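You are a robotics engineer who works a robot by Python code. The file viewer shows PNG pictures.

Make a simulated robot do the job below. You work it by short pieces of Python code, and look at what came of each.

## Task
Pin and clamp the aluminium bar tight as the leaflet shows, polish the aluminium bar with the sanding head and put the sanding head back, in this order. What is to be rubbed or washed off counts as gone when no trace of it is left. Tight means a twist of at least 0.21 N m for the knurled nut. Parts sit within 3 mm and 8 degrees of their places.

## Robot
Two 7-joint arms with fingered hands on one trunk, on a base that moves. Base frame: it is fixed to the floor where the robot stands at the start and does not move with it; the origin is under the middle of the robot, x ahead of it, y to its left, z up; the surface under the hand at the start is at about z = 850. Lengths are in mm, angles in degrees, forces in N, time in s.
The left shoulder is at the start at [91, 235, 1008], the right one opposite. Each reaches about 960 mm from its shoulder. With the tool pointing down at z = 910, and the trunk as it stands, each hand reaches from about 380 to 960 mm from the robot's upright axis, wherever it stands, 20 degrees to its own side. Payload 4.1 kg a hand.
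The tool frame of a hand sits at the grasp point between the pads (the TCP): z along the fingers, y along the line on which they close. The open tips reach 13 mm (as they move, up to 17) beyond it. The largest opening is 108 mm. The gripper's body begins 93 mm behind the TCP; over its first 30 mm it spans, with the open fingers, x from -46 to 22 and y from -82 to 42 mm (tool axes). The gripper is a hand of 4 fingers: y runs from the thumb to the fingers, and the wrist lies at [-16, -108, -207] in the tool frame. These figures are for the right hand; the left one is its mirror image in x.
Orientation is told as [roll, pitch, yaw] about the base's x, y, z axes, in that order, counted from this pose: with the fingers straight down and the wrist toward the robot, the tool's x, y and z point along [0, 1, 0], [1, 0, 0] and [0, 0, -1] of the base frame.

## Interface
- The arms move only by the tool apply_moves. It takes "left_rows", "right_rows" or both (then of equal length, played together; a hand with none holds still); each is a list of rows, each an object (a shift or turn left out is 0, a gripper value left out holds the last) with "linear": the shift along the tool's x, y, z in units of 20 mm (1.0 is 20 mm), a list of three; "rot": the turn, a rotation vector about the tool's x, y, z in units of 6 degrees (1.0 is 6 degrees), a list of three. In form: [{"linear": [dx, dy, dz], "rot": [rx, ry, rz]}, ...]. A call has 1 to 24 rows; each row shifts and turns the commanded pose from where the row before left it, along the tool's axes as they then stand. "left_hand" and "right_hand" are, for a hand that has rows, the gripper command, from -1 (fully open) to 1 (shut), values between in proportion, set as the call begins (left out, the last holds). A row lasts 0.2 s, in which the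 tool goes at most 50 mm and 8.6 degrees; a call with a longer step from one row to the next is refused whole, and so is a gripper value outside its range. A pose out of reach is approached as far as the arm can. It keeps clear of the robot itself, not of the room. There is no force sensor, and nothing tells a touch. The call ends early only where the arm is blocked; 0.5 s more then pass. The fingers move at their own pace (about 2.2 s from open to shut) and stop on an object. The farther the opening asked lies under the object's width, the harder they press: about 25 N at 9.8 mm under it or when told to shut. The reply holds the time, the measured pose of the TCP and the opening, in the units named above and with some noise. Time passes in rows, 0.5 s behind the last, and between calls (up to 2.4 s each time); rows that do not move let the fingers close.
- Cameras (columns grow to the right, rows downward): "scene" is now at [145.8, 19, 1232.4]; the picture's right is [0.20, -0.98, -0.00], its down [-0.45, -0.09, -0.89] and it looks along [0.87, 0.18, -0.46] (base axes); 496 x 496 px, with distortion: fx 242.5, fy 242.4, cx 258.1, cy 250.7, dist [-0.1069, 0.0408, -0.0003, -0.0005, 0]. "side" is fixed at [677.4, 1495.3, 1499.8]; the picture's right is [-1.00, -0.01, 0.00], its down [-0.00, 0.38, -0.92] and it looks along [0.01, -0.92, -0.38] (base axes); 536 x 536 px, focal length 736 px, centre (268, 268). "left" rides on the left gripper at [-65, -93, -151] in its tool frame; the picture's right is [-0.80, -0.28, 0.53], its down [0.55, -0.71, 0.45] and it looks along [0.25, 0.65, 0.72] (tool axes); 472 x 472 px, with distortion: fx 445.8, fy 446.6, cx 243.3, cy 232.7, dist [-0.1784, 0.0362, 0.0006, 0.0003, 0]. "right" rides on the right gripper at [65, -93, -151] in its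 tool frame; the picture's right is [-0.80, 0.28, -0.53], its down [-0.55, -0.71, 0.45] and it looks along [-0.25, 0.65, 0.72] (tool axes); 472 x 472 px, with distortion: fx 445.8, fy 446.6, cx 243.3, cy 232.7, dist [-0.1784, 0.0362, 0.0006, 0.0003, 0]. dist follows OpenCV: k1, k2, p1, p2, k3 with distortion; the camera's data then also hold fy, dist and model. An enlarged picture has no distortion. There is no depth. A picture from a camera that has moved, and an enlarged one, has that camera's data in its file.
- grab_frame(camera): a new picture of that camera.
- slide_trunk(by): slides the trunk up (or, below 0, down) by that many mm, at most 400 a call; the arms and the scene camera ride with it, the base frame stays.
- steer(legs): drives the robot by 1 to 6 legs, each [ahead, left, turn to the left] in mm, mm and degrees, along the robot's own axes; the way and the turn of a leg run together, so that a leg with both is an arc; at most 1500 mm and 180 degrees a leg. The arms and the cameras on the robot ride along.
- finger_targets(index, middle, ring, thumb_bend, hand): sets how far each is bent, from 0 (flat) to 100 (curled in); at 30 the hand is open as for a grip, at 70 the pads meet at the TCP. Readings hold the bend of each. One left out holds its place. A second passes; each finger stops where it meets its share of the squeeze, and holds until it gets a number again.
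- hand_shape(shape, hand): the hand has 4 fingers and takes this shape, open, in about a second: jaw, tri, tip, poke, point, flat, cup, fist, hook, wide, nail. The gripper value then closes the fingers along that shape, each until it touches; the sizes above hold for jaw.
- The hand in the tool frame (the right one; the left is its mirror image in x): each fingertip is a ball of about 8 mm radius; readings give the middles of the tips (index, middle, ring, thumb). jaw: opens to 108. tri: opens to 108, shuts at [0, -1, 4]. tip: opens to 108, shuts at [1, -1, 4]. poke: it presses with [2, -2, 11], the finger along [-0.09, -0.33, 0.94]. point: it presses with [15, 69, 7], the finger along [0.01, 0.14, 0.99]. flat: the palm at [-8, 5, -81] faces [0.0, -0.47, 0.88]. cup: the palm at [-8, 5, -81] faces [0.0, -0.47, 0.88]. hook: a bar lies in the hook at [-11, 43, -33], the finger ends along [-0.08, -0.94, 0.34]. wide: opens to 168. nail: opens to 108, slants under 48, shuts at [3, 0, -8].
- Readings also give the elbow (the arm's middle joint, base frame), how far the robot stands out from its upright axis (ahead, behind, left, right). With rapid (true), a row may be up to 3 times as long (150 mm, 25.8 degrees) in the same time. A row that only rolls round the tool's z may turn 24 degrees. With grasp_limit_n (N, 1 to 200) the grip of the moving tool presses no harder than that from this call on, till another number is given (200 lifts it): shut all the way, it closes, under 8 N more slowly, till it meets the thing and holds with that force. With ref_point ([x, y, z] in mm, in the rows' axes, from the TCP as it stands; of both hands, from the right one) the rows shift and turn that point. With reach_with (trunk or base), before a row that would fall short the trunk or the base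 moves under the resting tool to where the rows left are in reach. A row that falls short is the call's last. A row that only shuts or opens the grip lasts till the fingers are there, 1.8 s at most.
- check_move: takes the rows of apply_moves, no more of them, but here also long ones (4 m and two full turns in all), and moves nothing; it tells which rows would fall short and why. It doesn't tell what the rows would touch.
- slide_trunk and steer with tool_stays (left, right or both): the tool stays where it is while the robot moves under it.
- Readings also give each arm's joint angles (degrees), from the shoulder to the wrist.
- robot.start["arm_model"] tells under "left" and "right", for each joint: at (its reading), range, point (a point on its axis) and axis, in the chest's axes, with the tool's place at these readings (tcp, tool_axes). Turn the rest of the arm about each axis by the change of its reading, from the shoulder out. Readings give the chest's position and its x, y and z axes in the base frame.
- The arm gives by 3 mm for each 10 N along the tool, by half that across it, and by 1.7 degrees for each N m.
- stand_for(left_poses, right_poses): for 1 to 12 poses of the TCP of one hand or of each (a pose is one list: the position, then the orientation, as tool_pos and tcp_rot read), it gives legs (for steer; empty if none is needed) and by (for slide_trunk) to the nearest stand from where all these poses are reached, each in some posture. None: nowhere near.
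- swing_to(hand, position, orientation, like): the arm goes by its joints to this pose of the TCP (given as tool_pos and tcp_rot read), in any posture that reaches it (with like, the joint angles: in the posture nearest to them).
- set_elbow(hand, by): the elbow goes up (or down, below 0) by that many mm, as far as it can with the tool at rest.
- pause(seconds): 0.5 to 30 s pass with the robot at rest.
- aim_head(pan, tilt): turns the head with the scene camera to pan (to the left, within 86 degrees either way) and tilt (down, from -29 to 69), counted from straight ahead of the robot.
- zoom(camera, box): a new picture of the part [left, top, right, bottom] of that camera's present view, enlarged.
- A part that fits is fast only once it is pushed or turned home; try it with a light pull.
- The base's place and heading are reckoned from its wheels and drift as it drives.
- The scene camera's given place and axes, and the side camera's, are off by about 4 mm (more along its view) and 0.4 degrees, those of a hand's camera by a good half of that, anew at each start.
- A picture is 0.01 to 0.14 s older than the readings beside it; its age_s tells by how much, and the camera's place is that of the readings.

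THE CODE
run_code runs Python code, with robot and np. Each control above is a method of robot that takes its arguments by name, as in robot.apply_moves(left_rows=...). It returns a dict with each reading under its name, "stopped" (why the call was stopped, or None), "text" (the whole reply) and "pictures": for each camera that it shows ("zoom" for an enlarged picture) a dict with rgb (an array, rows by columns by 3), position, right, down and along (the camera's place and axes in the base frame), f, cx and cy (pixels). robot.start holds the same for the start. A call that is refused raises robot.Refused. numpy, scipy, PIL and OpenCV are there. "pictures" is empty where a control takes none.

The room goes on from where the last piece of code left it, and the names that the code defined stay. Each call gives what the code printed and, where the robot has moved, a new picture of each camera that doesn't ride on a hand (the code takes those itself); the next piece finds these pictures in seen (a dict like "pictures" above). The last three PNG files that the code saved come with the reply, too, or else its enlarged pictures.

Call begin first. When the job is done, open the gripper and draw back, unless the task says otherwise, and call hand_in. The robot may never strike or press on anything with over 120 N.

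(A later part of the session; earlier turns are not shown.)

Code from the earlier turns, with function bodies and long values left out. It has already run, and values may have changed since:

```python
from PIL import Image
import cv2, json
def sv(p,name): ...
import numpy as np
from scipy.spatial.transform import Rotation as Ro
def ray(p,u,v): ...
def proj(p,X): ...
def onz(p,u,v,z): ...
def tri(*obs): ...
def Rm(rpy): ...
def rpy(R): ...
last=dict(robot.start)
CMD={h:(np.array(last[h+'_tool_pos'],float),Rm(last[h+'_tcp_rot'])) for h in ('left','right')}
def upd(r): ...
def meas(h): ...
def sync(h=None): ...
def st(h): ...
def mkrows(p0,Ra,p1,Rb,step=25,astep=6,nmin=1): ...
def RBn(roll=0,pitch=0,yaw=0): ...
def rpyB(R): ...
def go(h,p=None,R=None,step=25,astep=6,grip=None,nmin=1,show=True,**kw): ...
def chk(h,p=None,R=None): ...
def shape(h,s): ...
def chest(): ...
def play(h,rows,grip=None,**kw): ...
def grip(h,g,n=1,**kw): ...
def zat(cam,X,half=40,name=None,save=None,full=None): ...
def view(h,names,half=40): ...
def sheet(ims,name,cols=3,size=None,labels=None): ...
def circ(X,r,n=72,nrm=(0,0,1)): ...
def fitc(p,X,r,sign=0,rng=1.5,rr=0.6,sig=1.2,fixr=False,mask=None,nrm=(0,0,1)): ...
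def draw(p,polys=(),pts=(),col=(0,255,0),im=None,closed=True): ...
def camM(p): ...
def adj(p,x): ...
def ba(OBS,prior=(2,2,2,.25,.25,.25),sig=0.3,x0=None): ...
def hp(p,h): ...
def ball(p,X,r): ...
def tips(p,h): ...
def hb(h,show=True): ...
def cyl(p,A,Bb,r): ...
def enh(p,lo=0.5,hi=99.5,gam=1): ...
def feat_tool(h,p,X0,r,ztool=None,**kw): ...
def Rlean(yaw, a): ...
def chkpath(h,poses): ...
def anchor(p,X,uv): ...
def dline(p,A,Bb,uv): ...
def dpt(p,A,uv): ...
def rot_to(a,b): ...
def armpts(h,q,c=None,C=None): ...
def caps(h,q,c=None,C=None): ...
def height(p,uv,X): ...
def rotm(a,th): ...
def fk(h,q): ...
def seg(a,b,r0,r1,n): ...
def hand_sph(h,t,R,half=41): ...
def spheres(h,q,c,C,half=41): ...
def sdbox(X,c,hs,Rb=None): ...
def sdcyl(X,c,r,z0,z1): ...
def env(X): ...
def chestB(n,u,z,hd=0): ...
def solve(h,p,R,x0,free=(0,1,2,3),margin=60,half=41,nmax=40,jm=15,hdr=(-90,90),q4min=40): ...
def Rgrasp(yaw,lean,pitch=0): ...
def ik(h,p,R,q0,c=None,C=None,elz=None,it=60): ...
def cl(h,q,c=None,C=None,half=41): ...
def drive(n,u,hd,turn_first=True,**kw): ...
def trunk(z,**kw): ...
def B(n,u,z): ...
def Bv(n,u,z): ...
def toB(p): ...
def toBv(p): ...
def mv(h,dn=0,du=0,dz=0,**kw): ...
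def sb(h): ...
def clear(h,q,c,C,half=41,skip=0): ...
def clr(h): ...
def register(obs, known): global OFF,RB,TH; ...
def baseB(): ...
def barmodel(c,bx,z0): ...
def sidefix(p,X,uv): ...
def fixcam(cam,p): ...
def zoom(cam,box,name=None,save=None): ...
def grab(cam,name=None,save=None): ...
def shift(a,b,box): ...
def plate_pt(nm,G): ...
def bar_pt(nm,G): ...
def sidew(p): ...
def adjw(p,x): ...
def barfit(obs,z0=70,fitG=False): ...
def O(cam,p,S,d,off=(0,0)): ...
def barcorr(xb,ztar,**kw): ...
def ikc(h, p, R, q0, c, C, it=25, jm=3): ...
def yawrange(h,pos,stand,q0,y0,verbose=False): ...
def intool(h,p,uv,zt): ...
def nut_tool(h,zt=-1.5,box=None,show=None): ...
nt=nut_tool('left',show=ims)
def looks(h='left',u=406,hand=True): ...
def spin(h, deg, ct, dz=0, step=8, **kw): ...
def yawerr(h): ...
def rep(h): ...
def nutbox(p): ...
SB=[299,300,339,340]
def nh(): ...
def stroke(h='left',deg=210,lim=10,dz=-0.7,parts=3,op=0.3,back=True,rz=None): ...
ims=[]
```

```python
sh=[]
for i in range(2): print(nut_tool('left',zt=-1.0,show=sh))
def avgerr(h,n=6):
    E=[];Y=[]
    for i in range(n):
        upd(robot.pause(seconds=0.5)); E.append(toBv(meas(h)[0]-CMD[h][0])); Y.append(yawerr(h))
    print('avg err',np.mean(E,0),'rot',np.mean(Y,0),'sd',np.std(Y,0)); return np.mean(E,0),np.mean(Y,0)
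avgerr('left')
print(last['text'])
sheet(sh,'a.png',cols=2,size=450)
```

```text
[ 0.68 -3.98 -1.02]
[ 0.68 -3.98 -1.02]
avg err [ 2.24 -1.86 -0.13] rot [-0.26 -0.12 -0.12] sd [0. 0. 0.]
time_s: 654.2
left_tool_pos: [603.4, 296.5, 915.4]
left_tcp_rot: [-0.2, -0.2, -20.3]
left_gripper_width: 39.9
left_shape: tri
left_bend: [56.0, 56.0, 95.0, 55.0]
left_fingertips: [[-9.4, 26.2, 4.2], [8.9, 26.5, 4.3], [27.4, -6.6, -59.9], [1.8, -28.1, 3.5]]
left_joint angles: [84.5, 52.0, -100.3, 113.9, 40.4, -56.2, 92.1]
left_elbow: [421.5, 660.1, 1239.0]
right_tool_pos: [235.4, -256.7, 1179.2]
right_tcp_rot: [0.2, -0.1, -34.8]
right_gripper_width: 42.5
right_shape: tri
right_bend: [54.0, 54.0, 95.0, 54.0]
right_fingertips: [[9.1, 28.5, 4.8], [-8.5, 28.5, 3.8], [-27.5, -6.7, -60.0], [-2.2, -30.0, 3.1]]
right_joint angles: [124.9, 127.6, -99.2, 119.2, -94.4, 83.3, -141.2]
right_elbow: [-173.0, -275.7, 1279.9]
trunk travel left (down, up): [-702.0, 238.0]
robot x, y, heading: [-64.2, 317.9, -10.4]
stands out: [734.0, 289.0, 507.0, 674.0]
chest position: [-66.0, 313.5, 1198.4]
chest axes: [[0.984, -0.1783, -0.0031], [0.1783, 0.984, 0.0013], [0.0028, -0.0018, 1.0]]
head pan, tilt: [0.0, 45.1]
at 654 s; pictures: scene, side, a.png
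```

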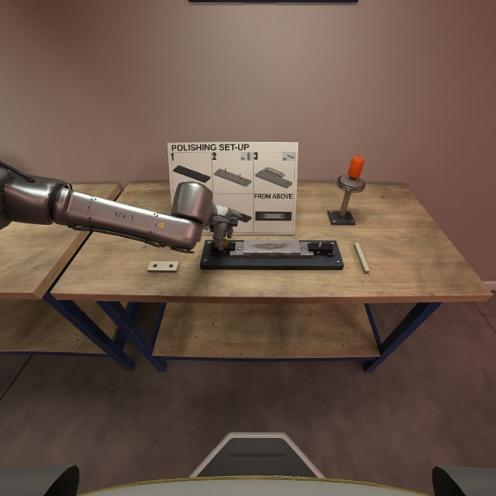

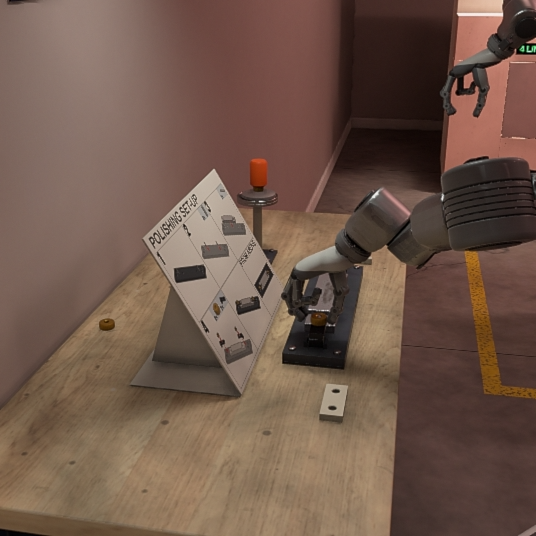

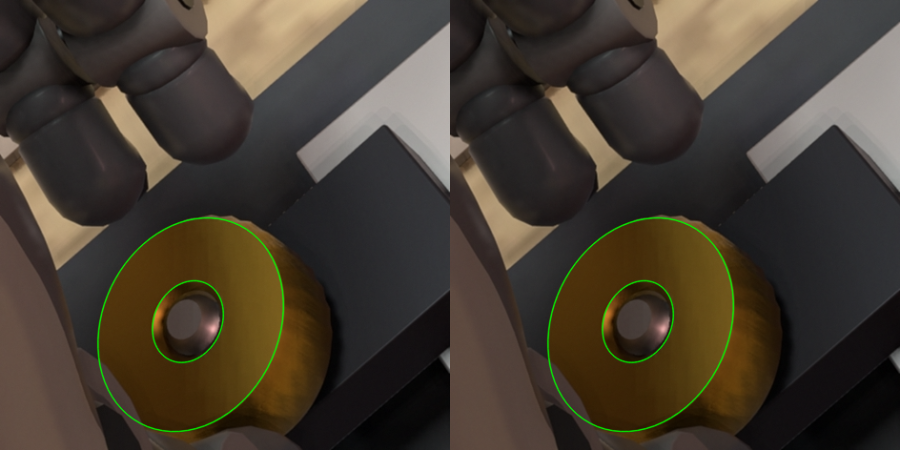

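```python
ims=[]
p,R=CMD['left']; go('left',p+R@np.array([1.2,-2.2,0.7])); print(nut_tool('left',zt=-1.5))
r=spin('left',-50,nt); rep('left'); print(nh(), nut_tool('left',zt=-1.5))
grip('left',1,grasp_limit_n=10); grip('left',1,n=2); rep('left'); print(nh())
for k in range(4):
    r=spin('left',45,nt,dz=0); rep('left'); print(nh())
    if r.get('bad'): break
sheet(ims,'a.png',cols=3,size=330)
```

```text
left B [535.64 407.64 914.2 ] [ -0.2   -0.3  -10.12] err [ 1.03 -1.05 -0.63] w 39.9 q [  84.   52. -100.  114.   40.  -56.   92.] el [ 295.  737. 1236.] t 654.6
[-1.14 -1.48 -1.51]
yaw 40 pos [534.63 405.93 914.7 ] err [ 0.9  -3.91 -0.13] rot [-0.17 -0.1  -0.32] w 39.9 tips [[-9.4, 26.2, 4.2], [8.9, 26.5, 4.3], [1.8, -28.1, 3.5]] q [ 86  40 -96 109  56 -91 132] clr 85
[156.   377.   179.78 320.62] [-1.3  -0.78 -1.5 ]
grip 1 w 26.7 [[-9.3, 17.7, 3.8], [9.1, 17.9, 3.6], [27.4, -6.6, -59.9], [0.6, -24.3, 2.8]] [62.0, 63.0, 95.0, 58.0]
grip 1 w 21.5 [[-9.4, 17.1, 5.1], [10.3, 16.7, 4.1], [26.4, -6.6, -68.8], [0.9, -22.1, 2.6]] [63.0, 64.0, 100.0, 60.0]
yaw 40 pos [535.72 407.76 915.  ] err [ 2.   -2.09  0.17] rot [-0.14  0.04 -0.42] w 21.5 tips [[-9.4, 17.1, 5.1], [10.3, 16.7, 4.1], [0.9, -22.1, 2.6]] q [ 86  40 -96 109  56 -91 132] clr 85
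[162.  377.  170.3 304.3]
yaw -5 pos [535.68 405.72 914.2 ] err [ 1.11 -3.12 -0.63] rot [ 0.07 -0.12 -0.02] w 21.9 tips [[-10.1, 17.3, 3.8], [10.3, 16.7, 4.1], [0.9, -22.1, 2.6]] q [  85   52 -100  115   41  -61   97] clr 83
[161.   368.   171.18 321.1 ]
yaw -50 pos [536.66 405.38 914.2 ] err [ 2.2  -2.14 -0.63] rot [0.04 0.14 0.08] w 21.9 tips [[-10.1, 17.3, 3.8], [8.6, 15.9, 3.8], [0.9, -22.1, 2.6]] q [  95   54 -114  108   61  -20   46] clr 73
[155.   276.   254.05 328.27]
yaw -95 pos [535.15 404.71 914.5 ] err [ 1.7  -1.97 -0.33] rot [-0.24  0.27 -0.12] w 22.6 tips [[-10.1, 17.3, 3.8], [8.6, 15.9, 3.8], [0.9, -22.1, 2.6]] q [ 84  49 -86  88 126 -50 -55] clr 84
[280.   377.   255.72 336.52]
yaw -140 pos [534.66 402.89 914.8 ] err [ 2.53 -3.9  -0.03] rot [-0.24  0.21 -0.12] w 22.7 tips [[-10.1, 17.3, 3.8], [8.6, 15.9, 3.8], [0.9, -22.1, 2.6]] q [ 82  35 -77  64 127 -88 -98] clr 84
[167.   374.   174.35 324.57]
at 666 s; pictures: scene, side, a.png
```

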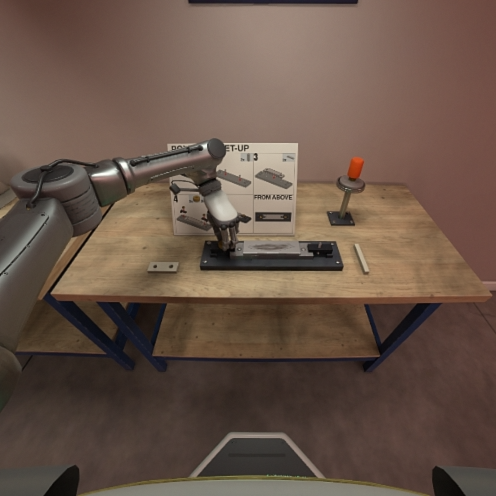

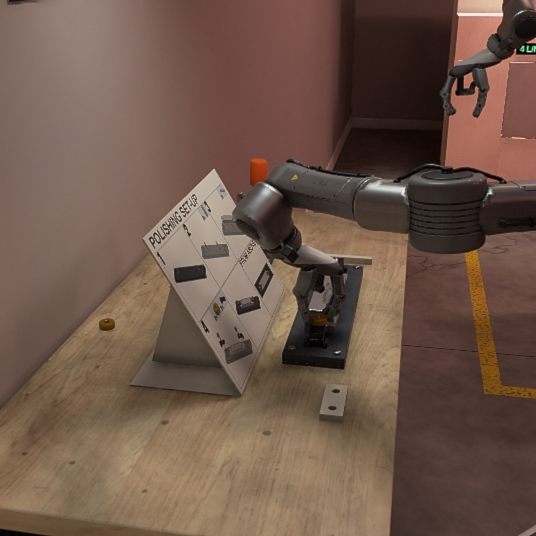

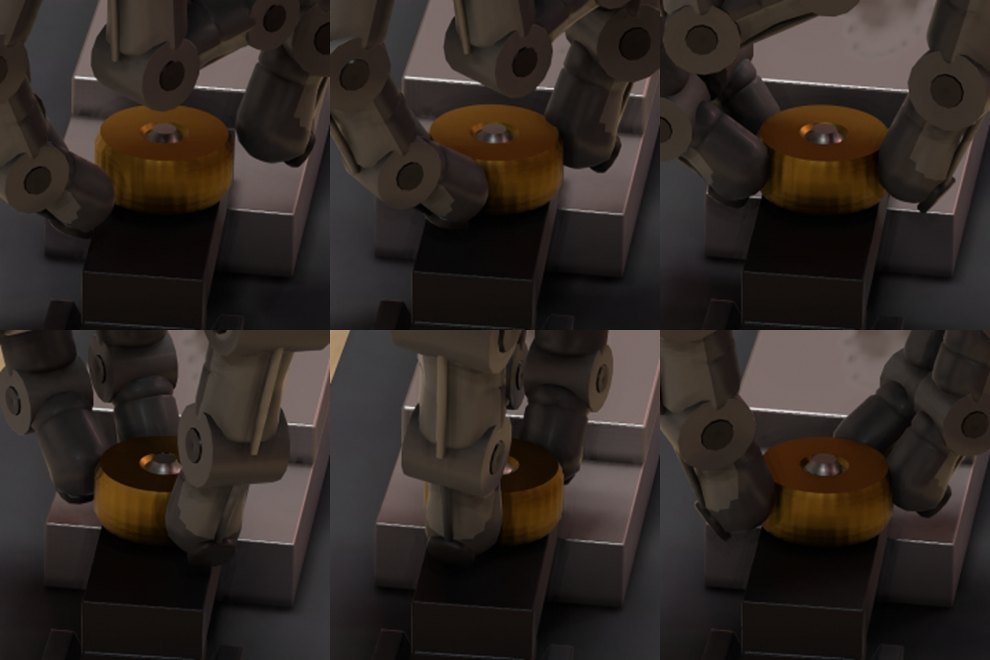

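```python
ims=[]
def stroke2(h='left',deg=180,lim=10,parts=4,op=0.3,rz=0,back=None):
    grip(h,op); r=spin(h,-(deg if back is None else back),nt,dz=rz); rep(h); print('open',nh())
    if r.get('bad'): return False
    grip(h,1,grasp_limit_n=lim); grip(h,1,n=2); rep(h); print(nh())
    for k in range(parts):
        r=spin(h,deg/parts,nt,dz=0); rep(h); print(nh())
        if r.get('bad'): return False
    return True
stroke2()
sheet(ims,'a.png',cols=3,size=330)
```

```text
grip 0.3 w 37.3 [[-8.1, 25.4, 4.2], [8.8, 27.2, 3.8], [26.6, -7.9, -61.3], [2.0, -27.4, 2.8]] [56.0, 56.0, 96.0, 56.0]
yaw 40 pos [536.55 407.09 914.4 ] err [ 2.83 -2.75 -0.43] rot [ 0.19 -0.12  0.18] w 37.0 tips [[-8.1, 25.4, 4.2], [9.6, 25.9, 4.7], [2.0, -27.4, 2.8]] q [ 83  40 -93 108  54 -93 131] clr 85
open [156.   377.   179.1  323.38]
grip 1 w 22.3 [[-9.0, 17.0, 4.1], [10.0, 16.5, 3.6], [26.9, -7.3, -65.3], [1.2, -22.6, 2.7]] [63.0, 64.0, 98.0, 59.0]
grip 1 w 23.8 [[-9.0, 17.0, 4.1], [9.6, 15.7, 3.4], [26.8, -4.8, -71.5], [1.2, -22.6, 2.7]] [63.0, 64.0, 100.0, 58.0]
yaw 40 pos [536.45 407.07 914.  ] err [ 2.73 -2.77 -0.83] rot [ 0.19 -0.12 -0.12] w 23.8 tips [[-9.0, 17.0, 4.1], [9.6, 15.7, 3.4], [1.2, -22.6, 2.7]] q [ 83  40 -93 108  54 -93 130] clr 84
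[162.   377.   174.35 312.57]
yaw -5 pos [536.86 406.54 914.3 ] err [ 2.29 -2.3  -0.53] rot [ 0.12  0.07 -0.02] w 22.3 tips [[-10.1, 17.5, 4.5], [9.6, 15.7, 3.4], [1.0, -22.0, 3.2]] q [ 82  51 -98 114  40 -62  95] clr 82
[162.   367.   175.2  324.73]
yaw -50 pos [535.54 405.39 914.  ] err [ 1.08 -2.14 -0.83] rot [-0.   -0.   -0.22] w 22.1 tips [[-10.1, 17.5, 4.5], [9.6, 15.7, 3.4], [1.0, -22.0, 3.2]] q [  90   55 -109  108   61  -23   42] clr 72
[155.   277.   258.55 330.57]
yaw -95 pos [534.45 404.68 914.1 ] err [ 1.   -1.99 -0.73] rot [-0.53 -0.06  0.28] w 22.0 tips [[-10.1, 17.5, 4.5], [9.6, 15.7, 3.9], [1.1, -23.4, 2.2]] q [ 83  49 -87  88 125 -49 -56] clr 84
[279.   377.   259.77 338.7 ]
yaw -140 pos [533.91 405.4  913.3 ] err [ 1.77 -1.39 -1.53] rot [-0.01  0.22  0.28] w 22.4 tips [[-10.1, 17.5, 4.5], [8.9, 16.0, 4.4], [1.1, -21.9, 4.0]] q [ 82  34 -78  64 127 -87 -98] clr 83
[167.   374.   178.6  328.02]
at 681 s; pictures: scene, side, a.png
```

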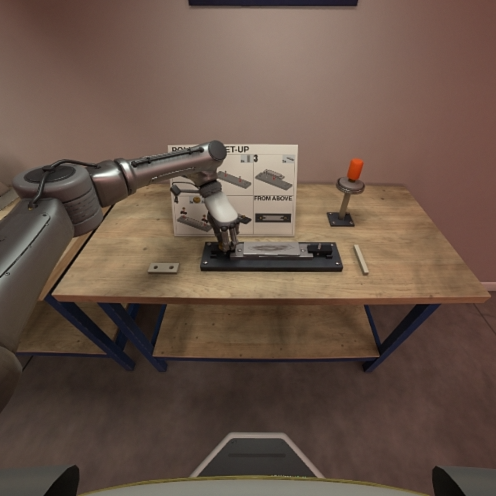

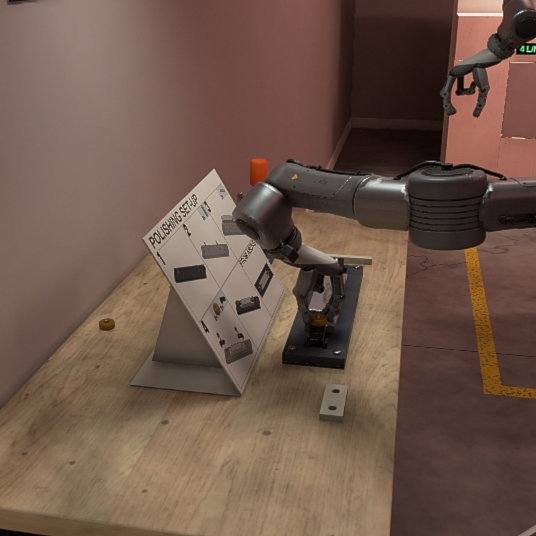

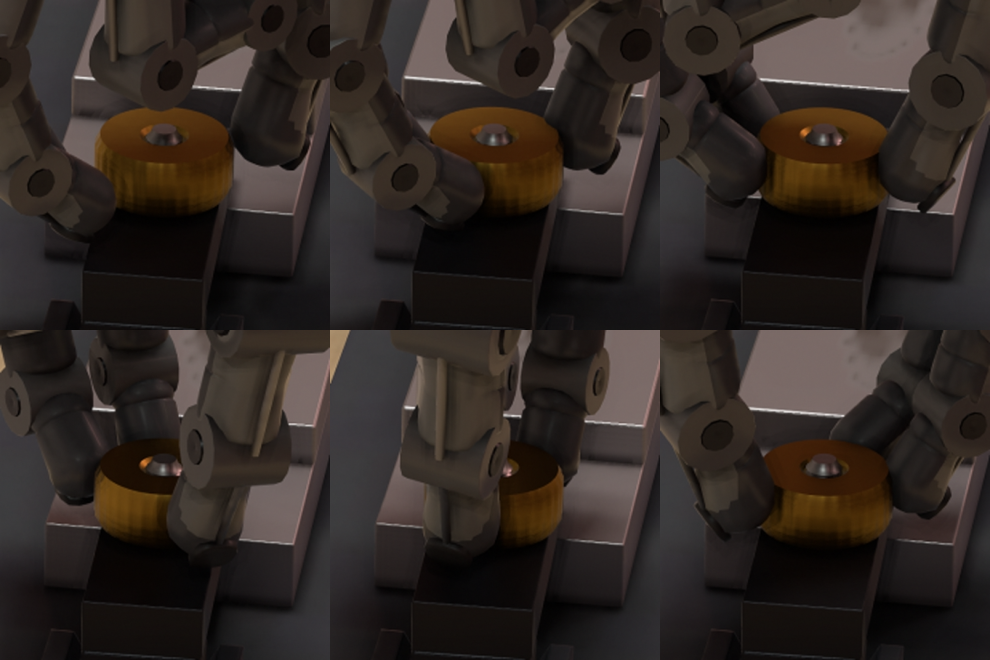

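```python
ims=[]
stroke2(rz=-0.6)
ims.append(zat('scene',B(533,406,905),14))
print(last['chest position'])
sheet(ims[1:],'a.png',cols=3,size=330)
```

```text
grip 0.3 w 38.5 [[-9.3, 27.3, 5.5], [9.7, 26.3, 3.6], [26.7, -8.0, -60.8], [2.2, -26.7, 3.4]] [56.0, 56.0, 95.0, 56.0]
yaw 40 pos [537.19 406.39 913.8 ] err [ 3.46 -3.45 -0.43] rot [-0.09 -0.05  0.08] w 38.7 tips [[-9.3, 27.3, 5.5], [9.7, 26.3, 3.6], [2.2, -26.7, 3.4]] q [ 83  40 -93 108  54 -93 131] clr 84
open [155.   377.   179.43 327.15]
grip 1 w 25.9 [[-9.5, 16.6, 4.0], [9.3, 16.5, 4.7], [27.3, -8.4, -61.8], [0.6, -23.3, 2.2]] [64.0, 64.0, 96.0, 58.0]
grip 1 w 22.9 [[-9.4, 15.8, 4.1], [8.6, 16.7, 3.5], [27.0, -5.9, -70.2], [0.6, -23.2, 2.9]] [64.0, 64.0, 100.0, 59.0]
yaw 40 pos [536.8  406.83 914.  ] err [ 3.08 -3.01 -0.23] rot [-0.   -0.   -0.12] w 22.9 tips [[-9.4, 15.8, 4.1], [8.6, 16.7, 3.5], [0.6, -23.2, 2.9]] q [ 83  40 -93 108  54 -93 131] clr 84
[163.   377.   178.62 320.25]
yaw -5 pos [536.25 405.92 913.7 ] err [ 1.68 -2.91 -0.53] rot [ 0.1  -0.03  0.08] w 22.0 tips [[-9.2, 15.9, 3.6], [9.7, 16.2, 3.4], [0.6, -23.2, 2.9]] q [ 82  51 -97 114  40 -62  95] clr 82
[162.   367.   179.22 328.57]
yaw -50 pos [535.2  405.02 914.1 ] err [ 0.74 -2.5  -0.13] rot [-0.04 -0.14 -0.02] w 22.1 tips [[-9.2, 15.9, 3.6], [8.5, 15.7, 4.4], [0.6, -23.2, 2.9]] q [  90   55 -109  108   60  -23   44] clr 74
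[156.   280.   263.18 332.2 ]
yaw -95 pos [536.91 403.4  913.9 ] err [ 3.46 -3.28 -0.33] rot [-0.04  0.22  0.28] w 22.1 tips [[-9.2, 16.7, 4.5], [9.0, 14.8, 4.3], [2.0, -22.0, 3.8]] q [ 82  49 -86  88 124 -50 -55] clr 84
[278.   377.   264.15 341.48]
yaw -140 pos [534.11 403.71 913.5 ] err [ 1.97 -3.08 -0.73] rot [0.07 0.27 0.18] w 23.0 tips [[-10.1, 17.0, 3.8], [8.7, 15.7, 3.6], [2.0, -22.0, 3.8]] q [ 82  34 -78  64 128 -87 -98] clr 84
[165.   374.   182.57 330.68]
[-66.5, 313.9, 1203.0]
at 697 s; pictures: scene, side, a.png
```

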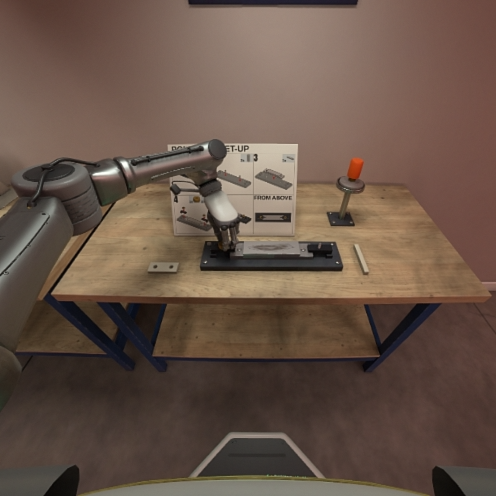

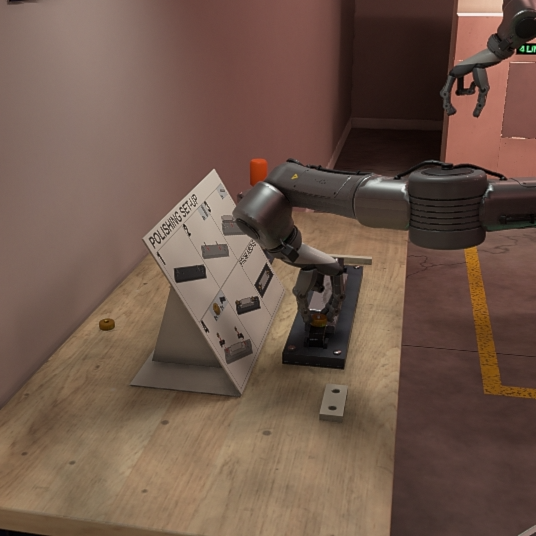

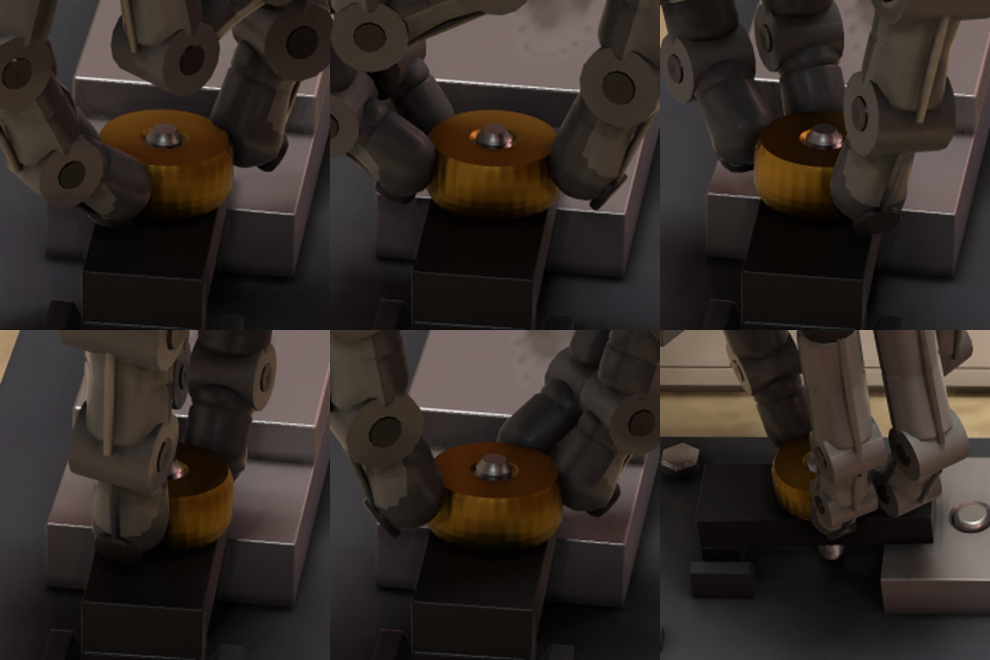

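```python
ims=[]
stroke2(rz=-0.6)
ims.append(zat('scene',B(533,406,905),14))
print(last['chest position'])
sheet(ims[1:],'a.png',cols=3,size=330)
```

```text
grip 0.3 w 38.8 [[-10.7, 27.4, 5.6], [9.5, 26.0, 4.9], [27.7, -7.2, -61.6], [1.2, -27.6, 3.3]] [56.0, 56.0, 96.0, 55.0]
yaw 40 pos [536.89 406.34 915.3 ] err [ 3.17 -3.5   1.67] rot [-0.21 -0.24  0.48] w 38.5 tips [[-10.7, 26.0, 5.1], [9.5, 26.0, 4.9], [2.1, -27.2, 2.7]] q [ 83  40 -94 108  54 -92 132] clr 85
open [155.   376.   182.43 330.23]
grip 1 w 21.3 [[-9.6, 15.1, 5.2], [9.0, 16.5, 4.3], [26.8, -8.3, -62.3], [1.2, -22.2, 3.8]] [63.0, 63.0, 97.0, 59.0]
grip 1 w 21.2 [[-8.6, 14.5, 5.0], [9.8, 15.8, 4.3], [27.3, -6.2, -70.0], [1.2, -22.2, 3.8]] [64.0, 64.0, 100.0, 58.0]
yaw 40 pos [537.1  406.88 915.5 ] err [ 3.37 -2.96  1.87] rot [-0.07 -0.27  0.18] w 21.2 tips [[-8.6, 14.5, 5.0], [9.8, 15.8, 4.3], [1.2, -22.2, 3.8]] q [ 84  40 -94 108  54 -92 131] clr 84
[164.   377.   182.5  321.35]
yaw -5 pos [536.93 406.14 914.5 ] err [ 2.36 -2.69  0.87] rot [0.05 0.19 0.38] w 21.8 tips [[-10.4, 14.8, 5.4], [8.7, 16.3, 4.4], [0.9, -23.8, 3.1]] q [ 83  51 -99 114  40 -61  96] clr 81
[160.   368.   183.25 331.85]
yaw -50 pos [536.77 403.07 914.2 ] err [ 2.31 -4.46  0.57] rot [-0.05  0.09 -0.22] w 21.8 tips [[-10.4, 14.8, 5.4], [8.7, 16.3, 4.4], [0.9, -23.8, 3.1]] q [  91   54 -111  108   60  -22   44] clr 72
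[156.   279.   266.77 334.3 ]
yaw -95 pos [534.78 402.81 915.1 ] err [ 1.33 -3.86  1.47] rot [-0.25 -0.14  0.08] w 21.1 tips [[-9.2, 15.0, 5.6], [8.7, 16.3, 4.4], [1.4, -23.1, 2.3]] q [ 82  48 -86  88 124 -49 -55] clr 86
[285.   377.   266.7  344.32]
yaw -140 pos [535.05 401.33 917.7 ] err [ 2.91 -5.45  4.07] rot [-0.62 -0.13  0.18] w 21.2 tips [[-9.3, 15.6, 4.7], [9.2, 13.8, 2.9], [1.5, -22.2, 2.1]] q [ 82  35 -78  64 128 -87 -98] clr 86
[157.   376.   203.5  333.98]
[-67.4, 312.5, 1206.7]
at 713 s; pictures: scene, side, a.png
```

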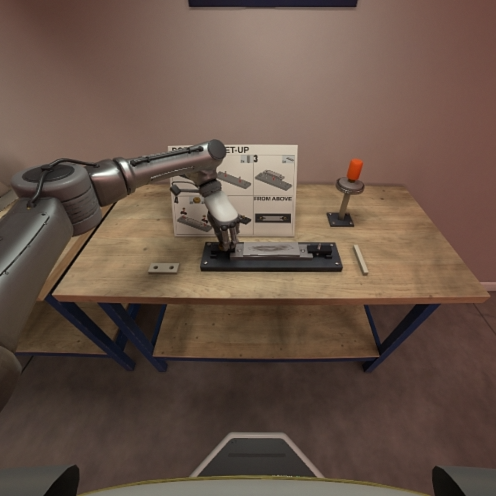

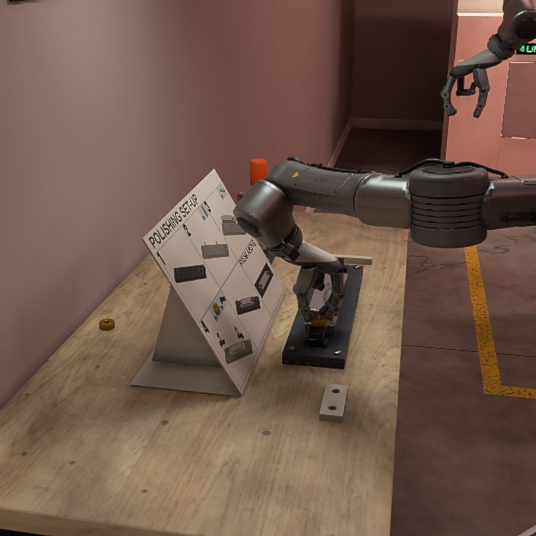

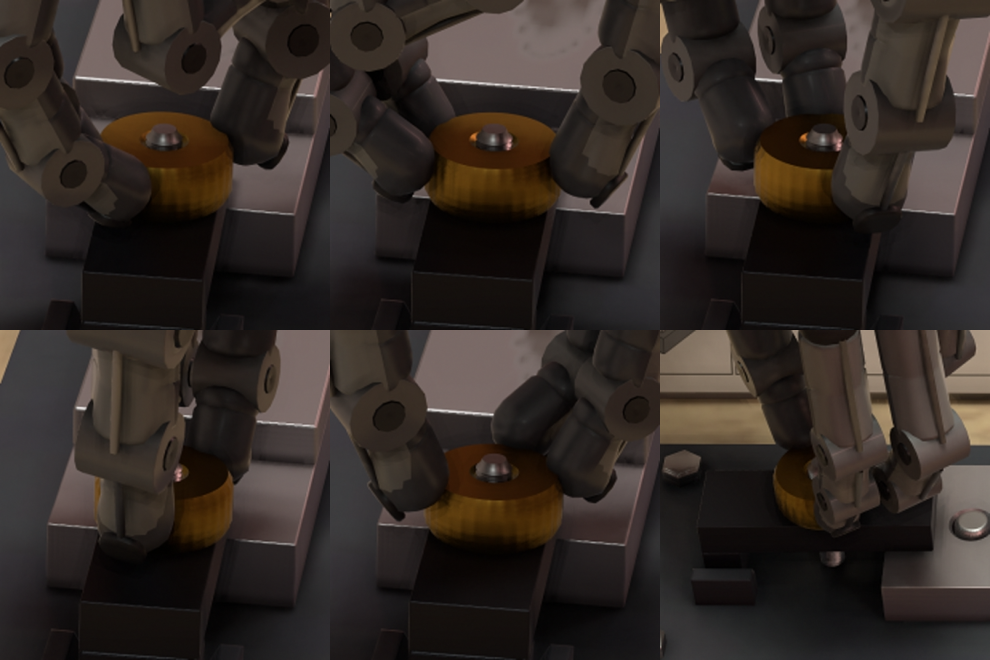

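```python
ims=[]
grip('left',0.25); rep('left'); print(nh())
r=spin('left',-140,nt,dz=0.6); rep('left'); print(nh())
sh=[]; print(nut_tool('left',zt=1.0,show=sh))
ims.append(sh[0]); ims.append(zat('scene',B(533,406,905),14))
print(last['chest position'],toB(CMD['left'][0]))
sheet(ims,'a.png',cols=2,size=450)
```

```text
grip 0.25 w 40.0 [[-8.2, 27.8, 4.9], [8.3, 27.8, 4.3], [26.7, -8.4, -60.0], [1.6, -28.3, 2.6]] [54.0, 55.0, 95.0, 56.0]
yaw -140 pos [536.25 403.68 914.1 ] err [ 4.11 -3.1   0.47] rot [-0.19  0.12  0.08] w 40.0 tips [[-8.2, 27.8, 4.9], [8.3, 27.8, 4.3], [1.6, -28.3, 2.6]] q [ 82  34 -78  64 128 -87 -98] clr 84
[155.  376.  185.2 333.3]
yaw 0 pos [536.42 405.54 914.5 ] err [ 1.91 -3.43  0.27] rot [-0.08  0.12  0.48] w 40.0 tips [[-8.9, 27.8, 4.4], [8.3, 27.8, 4.3], [1.6, -28.3, 2.6]] q [ 81  49 -97 113  40 -66 100] clr 83
[155.   377.   185.18 333.45]
[ 0.02 -2.5   1.  ]
[-65.5, 313.6, 1210.8] [534.52 408.97 914.23]
at 718 s; pictures: scene, side, a.png
```

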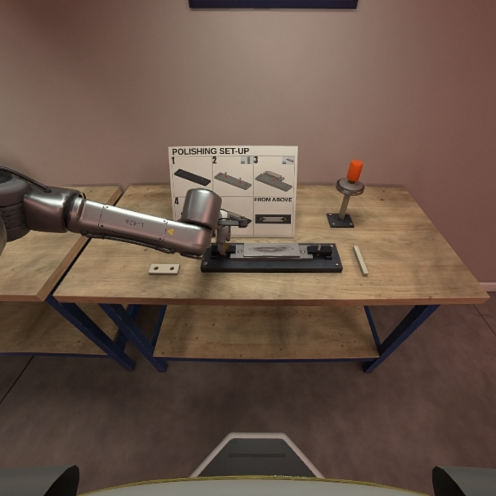

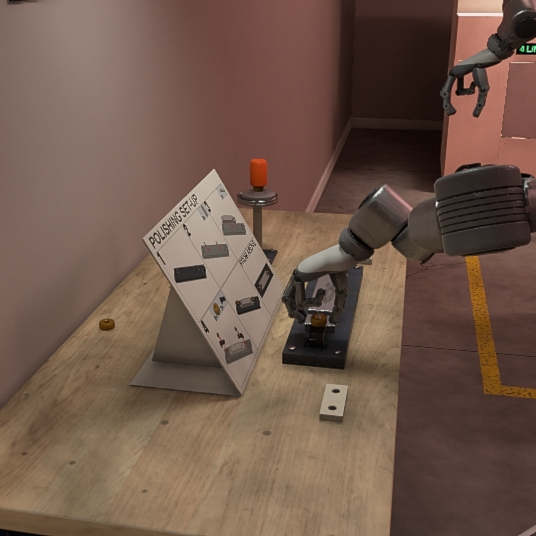

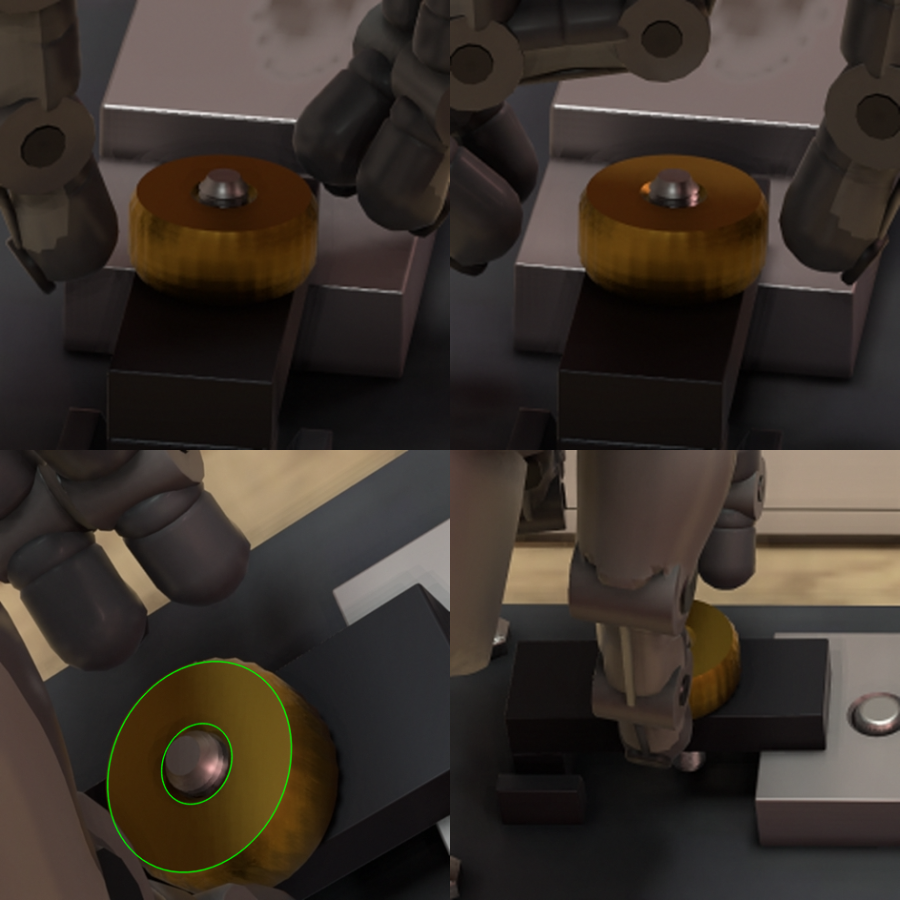

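```python
ims=[]
p,R=CMD['left']; go('left',p+R@np.array([0.6,-0.9,1.5]))
r=spin('left',-18,nt); rep('left'); print(nh()); print(nut_tool('left',zt=-1))
HB=[190,230,330,370]
hs=[zoom('left',HB)]
grip('left',1,grasp_limit_n=200); grip('left',1,n=3); rep('left'); print(nh()); hs.append(zoom('left',HB))
for k in range(4):
    r=spin('left',9,nt,step=3); rep('left'); print(nh()); hs.append(zoom('left',HB))
    if r.get('bad'): break
sheet(ims,'a.png',cols=3,size=330); sheet(hs,'b.png',cols=3,size=330)
```

```text
left B [536.39 405.74 912.9 ] [-0.    0.1   0.38] err [ 2.77 -3.83  0.17] w 40.0 q [ 81.  49. -97. 113.  40. -66. 100.] el [ 303.  725. 1225.] t 718.9
yaw 18 pos [537.79 406.4  912.6 ] err [ 4.46 -3.63 -0.13] rot [-0.31  0.06  0.48] w 40.0 tips [[-8.9, 27.8, 4.4], [8.3, 27.8, 4.3], [1.6, -28.3, 2.6]] q [ 81  45 -95 112  43 -79 114] clr 81
[155.   374.   185.15 333.05]
[-0.68 -2.45 -1.  ]
grip 1 w 20.1 [[-10.4, 14.1, 4.6], [9.8, 16.0, 3.9], [27.0, -7.7, -61.4], [0.6, -23.4, 3.3]] [64.0, 64.0, 96.0, 60.0]
grip 1 w 16.7 [[-10.4, 14.1, 4.6], [8.9, 14.5, 3.9], [26.7, -5.7, -71.1], [0.6, -23.4, 3.3]] [64.0, 65.0, 100.0, 60.0]
yaw 18 pos [537.99 406.44 912.9 ] err [ 4.65 -3.6   0.17] rot [-0.18 -0.13  0.38] w 16.7 tips [[-10.4, 14.1, 4.6], [8.9, 14.5, 3.9], [0.6, -23.4, 3.3]] q [ 81  45 -95 112  43 -79 114] clr 81
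[162.  374.  185.5 333.8]
yaw 9 pos [537.62 406.78 912.9 ] err [ 4.13 -3.04  0.17] rot [0.   0.1  0.58] w 16.1 tips [[-10.4, 14.1, 4.6], [8.9, 14.5, 3.9], [1.0, -21.7, 2.8]] q [ 80  47 -96 113  41 -73 107] clr 81
[162.   368.   185.47 333.75]
yaw 0 pos [537.29 405.8  914.  ] err [ 3.67 -3.77  1.27] rot [-0.08  0.12  0.48] w 16.2 tips [[-8.3, 14.7, 5.5], [8.9, 14.5, 3.9], [1.0, -21.7, 2.8]] q [ 80  49 -96 113  39 -66 100] clr 82
[163.   369.   185.5  333.38]
yaw -9 pos [537.26 406.   913.8 ] err [ 3.55 -3.32  1.07] rot [-0.06 -0.19  0.58] w 16.0 tips [[-10.5, 15.3, 4.4], [10.5, 14.8, 3.8], [1.0, -21.7, 2.8]] q [ 81  51 -98 113  38 -58  93] clr 80
[171.   365.   185.7  334.27]
yaw -18 pos [537.38 405.31 914.1 ] err [ 3.64 -3.74  1.37] rot [ 0.13 -0.18  0.48] w 14.6 tips [[-8.3, 13.9, 4.5], [9.8, 13.6, 5.0], [0.8, -20.6, 3.2]] q [ 81  53 -99 113  39 -51  84] clr 77
[165.   356.   185.72 333.35]
at 727 s; pictures: scene, side, a.png, b.png
```

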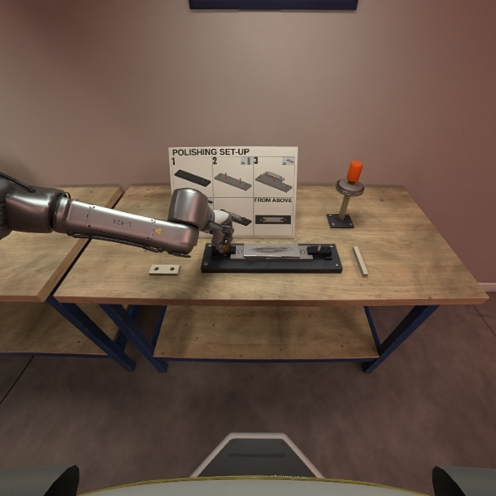

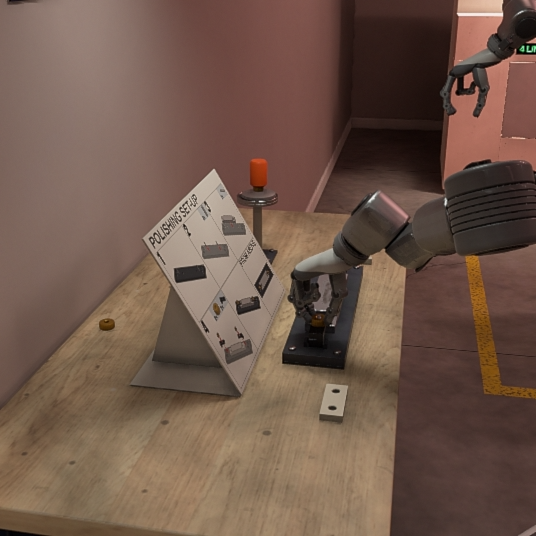

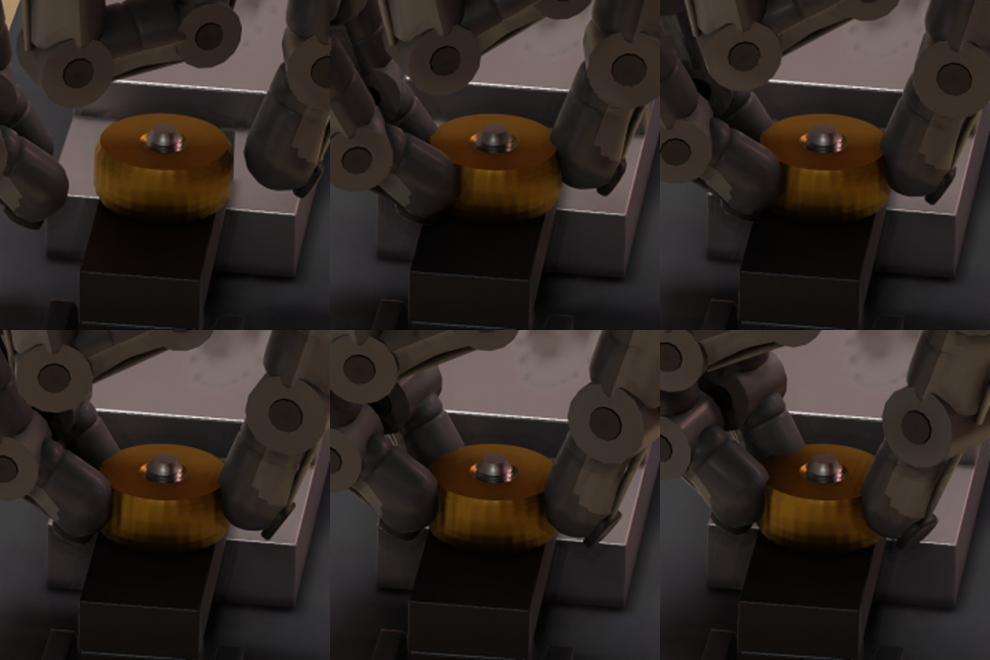

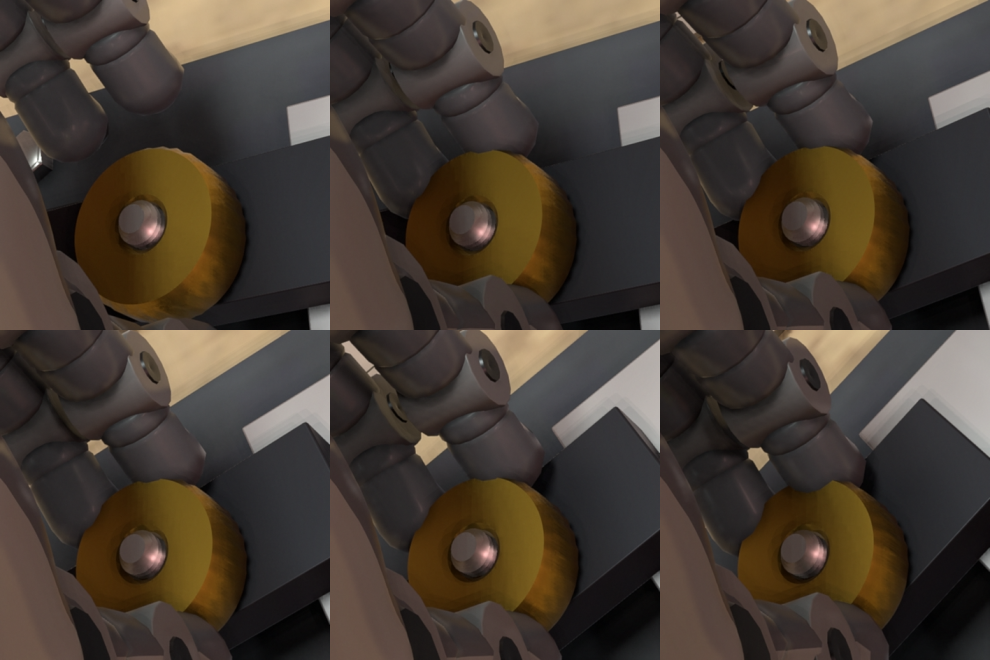

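```python
g0=grab('left'); s0=zoom('side',SB)
grip('left',0.25); upd(robot.pause(seconds=0.5)); rep('left')
g1=grab('left'); print(nh())
sheet([g0,g1],'a.png',cols=2)
```

```text
grip 0.25 w 39.9 [[-8.8, 28.3, 5.0], [9.9, 27.9, 4.0], [27.5, -6.4, -60.2], [2.3, -28.9, 3.2]] [54.0, 55.0, 95.0, 55.0]
yaw -18 pos [537.34 405.51 914.2 ] err [ 3.6  -3.54  1.47] rot [ 0.09 -0.05  0.38] w 40.2 tips [[-8.8, 28.3, 5.0], [9.9, 27.9, 4.0], [2.3, -28.9, 3.2]] q [ 82  53 -99 113  39 -51  84] clr 77
[155.   377.   185.2  333.35]
at 729 s; pictures: scene, side, a.png
```

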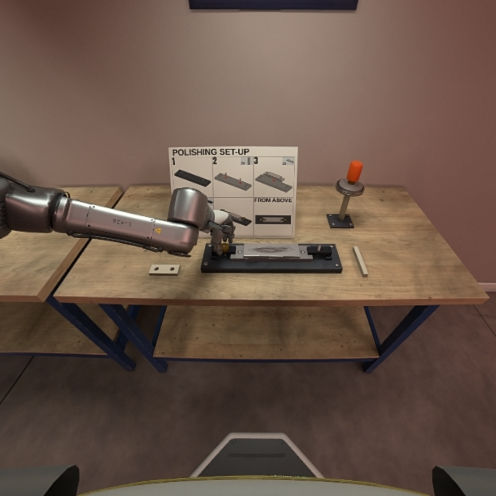

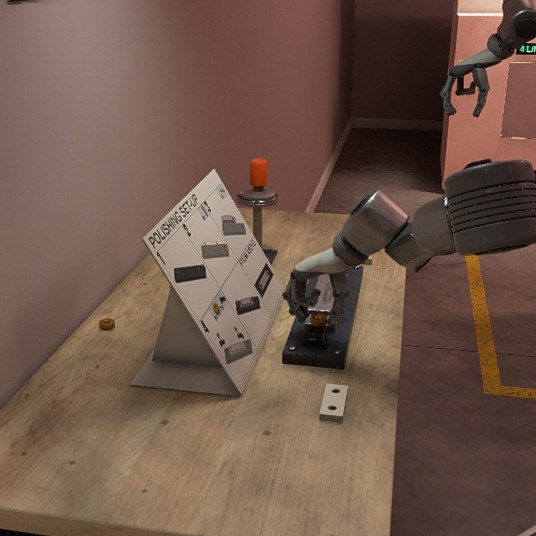

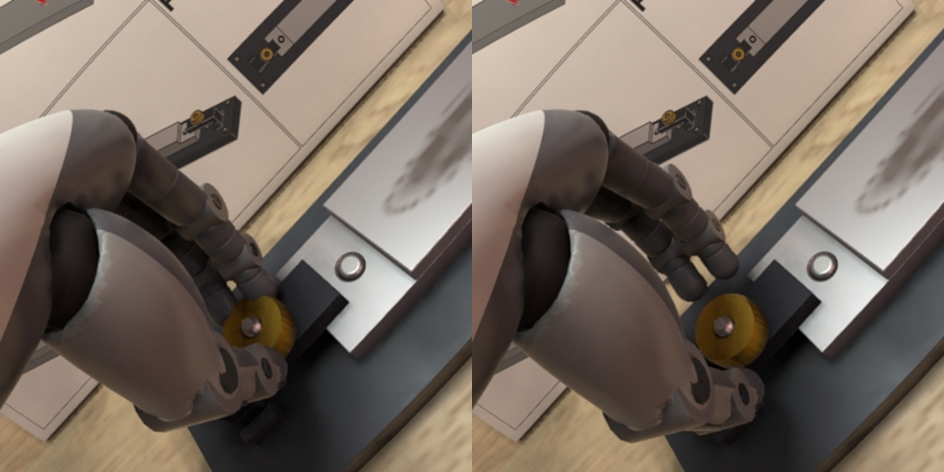

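```python
from scipy.optimize import least_squares
def depthpt(g,u,v):
    o,w=ray(g,u,v); best=None
    # leaflet plane
    a=B(630,300,852); b=B(781,300,1114); nrm=np.cross(b-a,Bv(0,1,0)); nrm/=np.linalg.norm(nrm)
    c=[]
    t=np.dot(a-o,nrm)/np.dot(w,nrm); X=toB(o+t*w)
    if t>0 and 180<X[1]<598 and 850<X[2]<1114: c.append(t)
    for z,n0,n1,u0,u1 in ((898,505,561,176,346),(886,505,561,142,381),(872.8,475,591,30,492),(850,378,997,-400,900)):
        t=(z-o[2])/w[2]; X=toB(o+t*w)
        if t>0 and n0<X[0]<n1 and u0<X[1]<u1: c.append(t)
    return o+w*min(c) if c else o+w*700
def relpose(g0,g1,h='left',dbg=False):
    a=cv2.cvtColor(np.asarray(g0['rgb']).astype(np.uint8),cv2.COLOR_RGB2GRAY); b=cv2.cvtColor(np.asarray(g1['rgb']).astype(np.uint8),cv2.COLOR_RGB2GRAY)
    m=np.full(a.shape,255,np.uint8)
    poly=np.array([[0,105],[130,95],[240,175],[310,270],[315,400],[250,455],[110,450],[60,400],[0,450]])
    if h=='right': poly[:,0]=486-poly[:,0]
    cv2.fillPoly(m,[poly],0)
    p0=cv2.goodFeaturesToTrack(a,200,0.005,6,mask=m,blockSize=7)
    p1,st,er=cv2.calcOpticalFlowPyrLK(a,b,p0,None,winSize=(17,17),maxLevel=2,criteria=(3,50,0.001))
    ok=st[:,0]==1; p0=p0[ok,0]; p1=p1[ok,0]
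    X=np.array([depthpt(g0,*q) for q in p0]); t0,R0=hp(g0,h)
    def res(x):
        Q=Ro.from_rotvec(np.radians(x[:3])).as_matrix()
        return (proj(g0,(X-t0-x[3:])@Q+t0)-p1).ravel()
    s=least_squares(res,np.zeros(6),loss='soft_l1',f_scale=0.1); r=res(s.x)
    sd=np.sqrt(np.diag(np.linalg.inv(s.jac.T@s.jac)))*1.48*np.median(np.abs(r))
    print('hand turn (deg, base xyz)',np.round(s.x[:3],3),'shift',toBv(s.x[3:]),'sd',np.round(sd[:3],3),'n',len(X),'med res',np.median(np.abs(r)).round(3))
    return s.x
relpose(g0,g1)
```

```text
hand turn (deg, base xyz) [-0.03  0.08 -0.13] shift [ 0.02  0.15 -0.02] sd [0.01 0.02 0.01] n 144 med res 0.099
at 729 s; pictures: none, as the robot has not moved
```

```python
def crop(p,b,k=3,g=3.0):
    a=np.asarray(p['rgb'])[b[1]:b[3],b[0]:b[2]].astype(float); a=np.clip(a*g,0,255).astype(np.uint8)
    return cv2.resize(a,None,fx=k,fy=k,interpolation=cv2.INTER_CUBIC)
A=[crop(i,[140,165,390,375],2,2.2) for i in (ims[0],ims[2],ims[3],ims[-1])]
Image.fromarray(np.vstack([np.hstack(A[:2]),np.hstack(A[2:])])).save('a.png')
z=zoom('left',[215,285,300,370]); Image.fromarray(cv2.resize(np.clip(np.asarray(z['rgb'])*1.8,0,255).astype(np.uint8),None,fx=1.8,fy=1.8,interpolation=cv2.INTER_CUBIC)).save('b.png')
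```

```text
at 729 s; pictures: a.png, b.png
```

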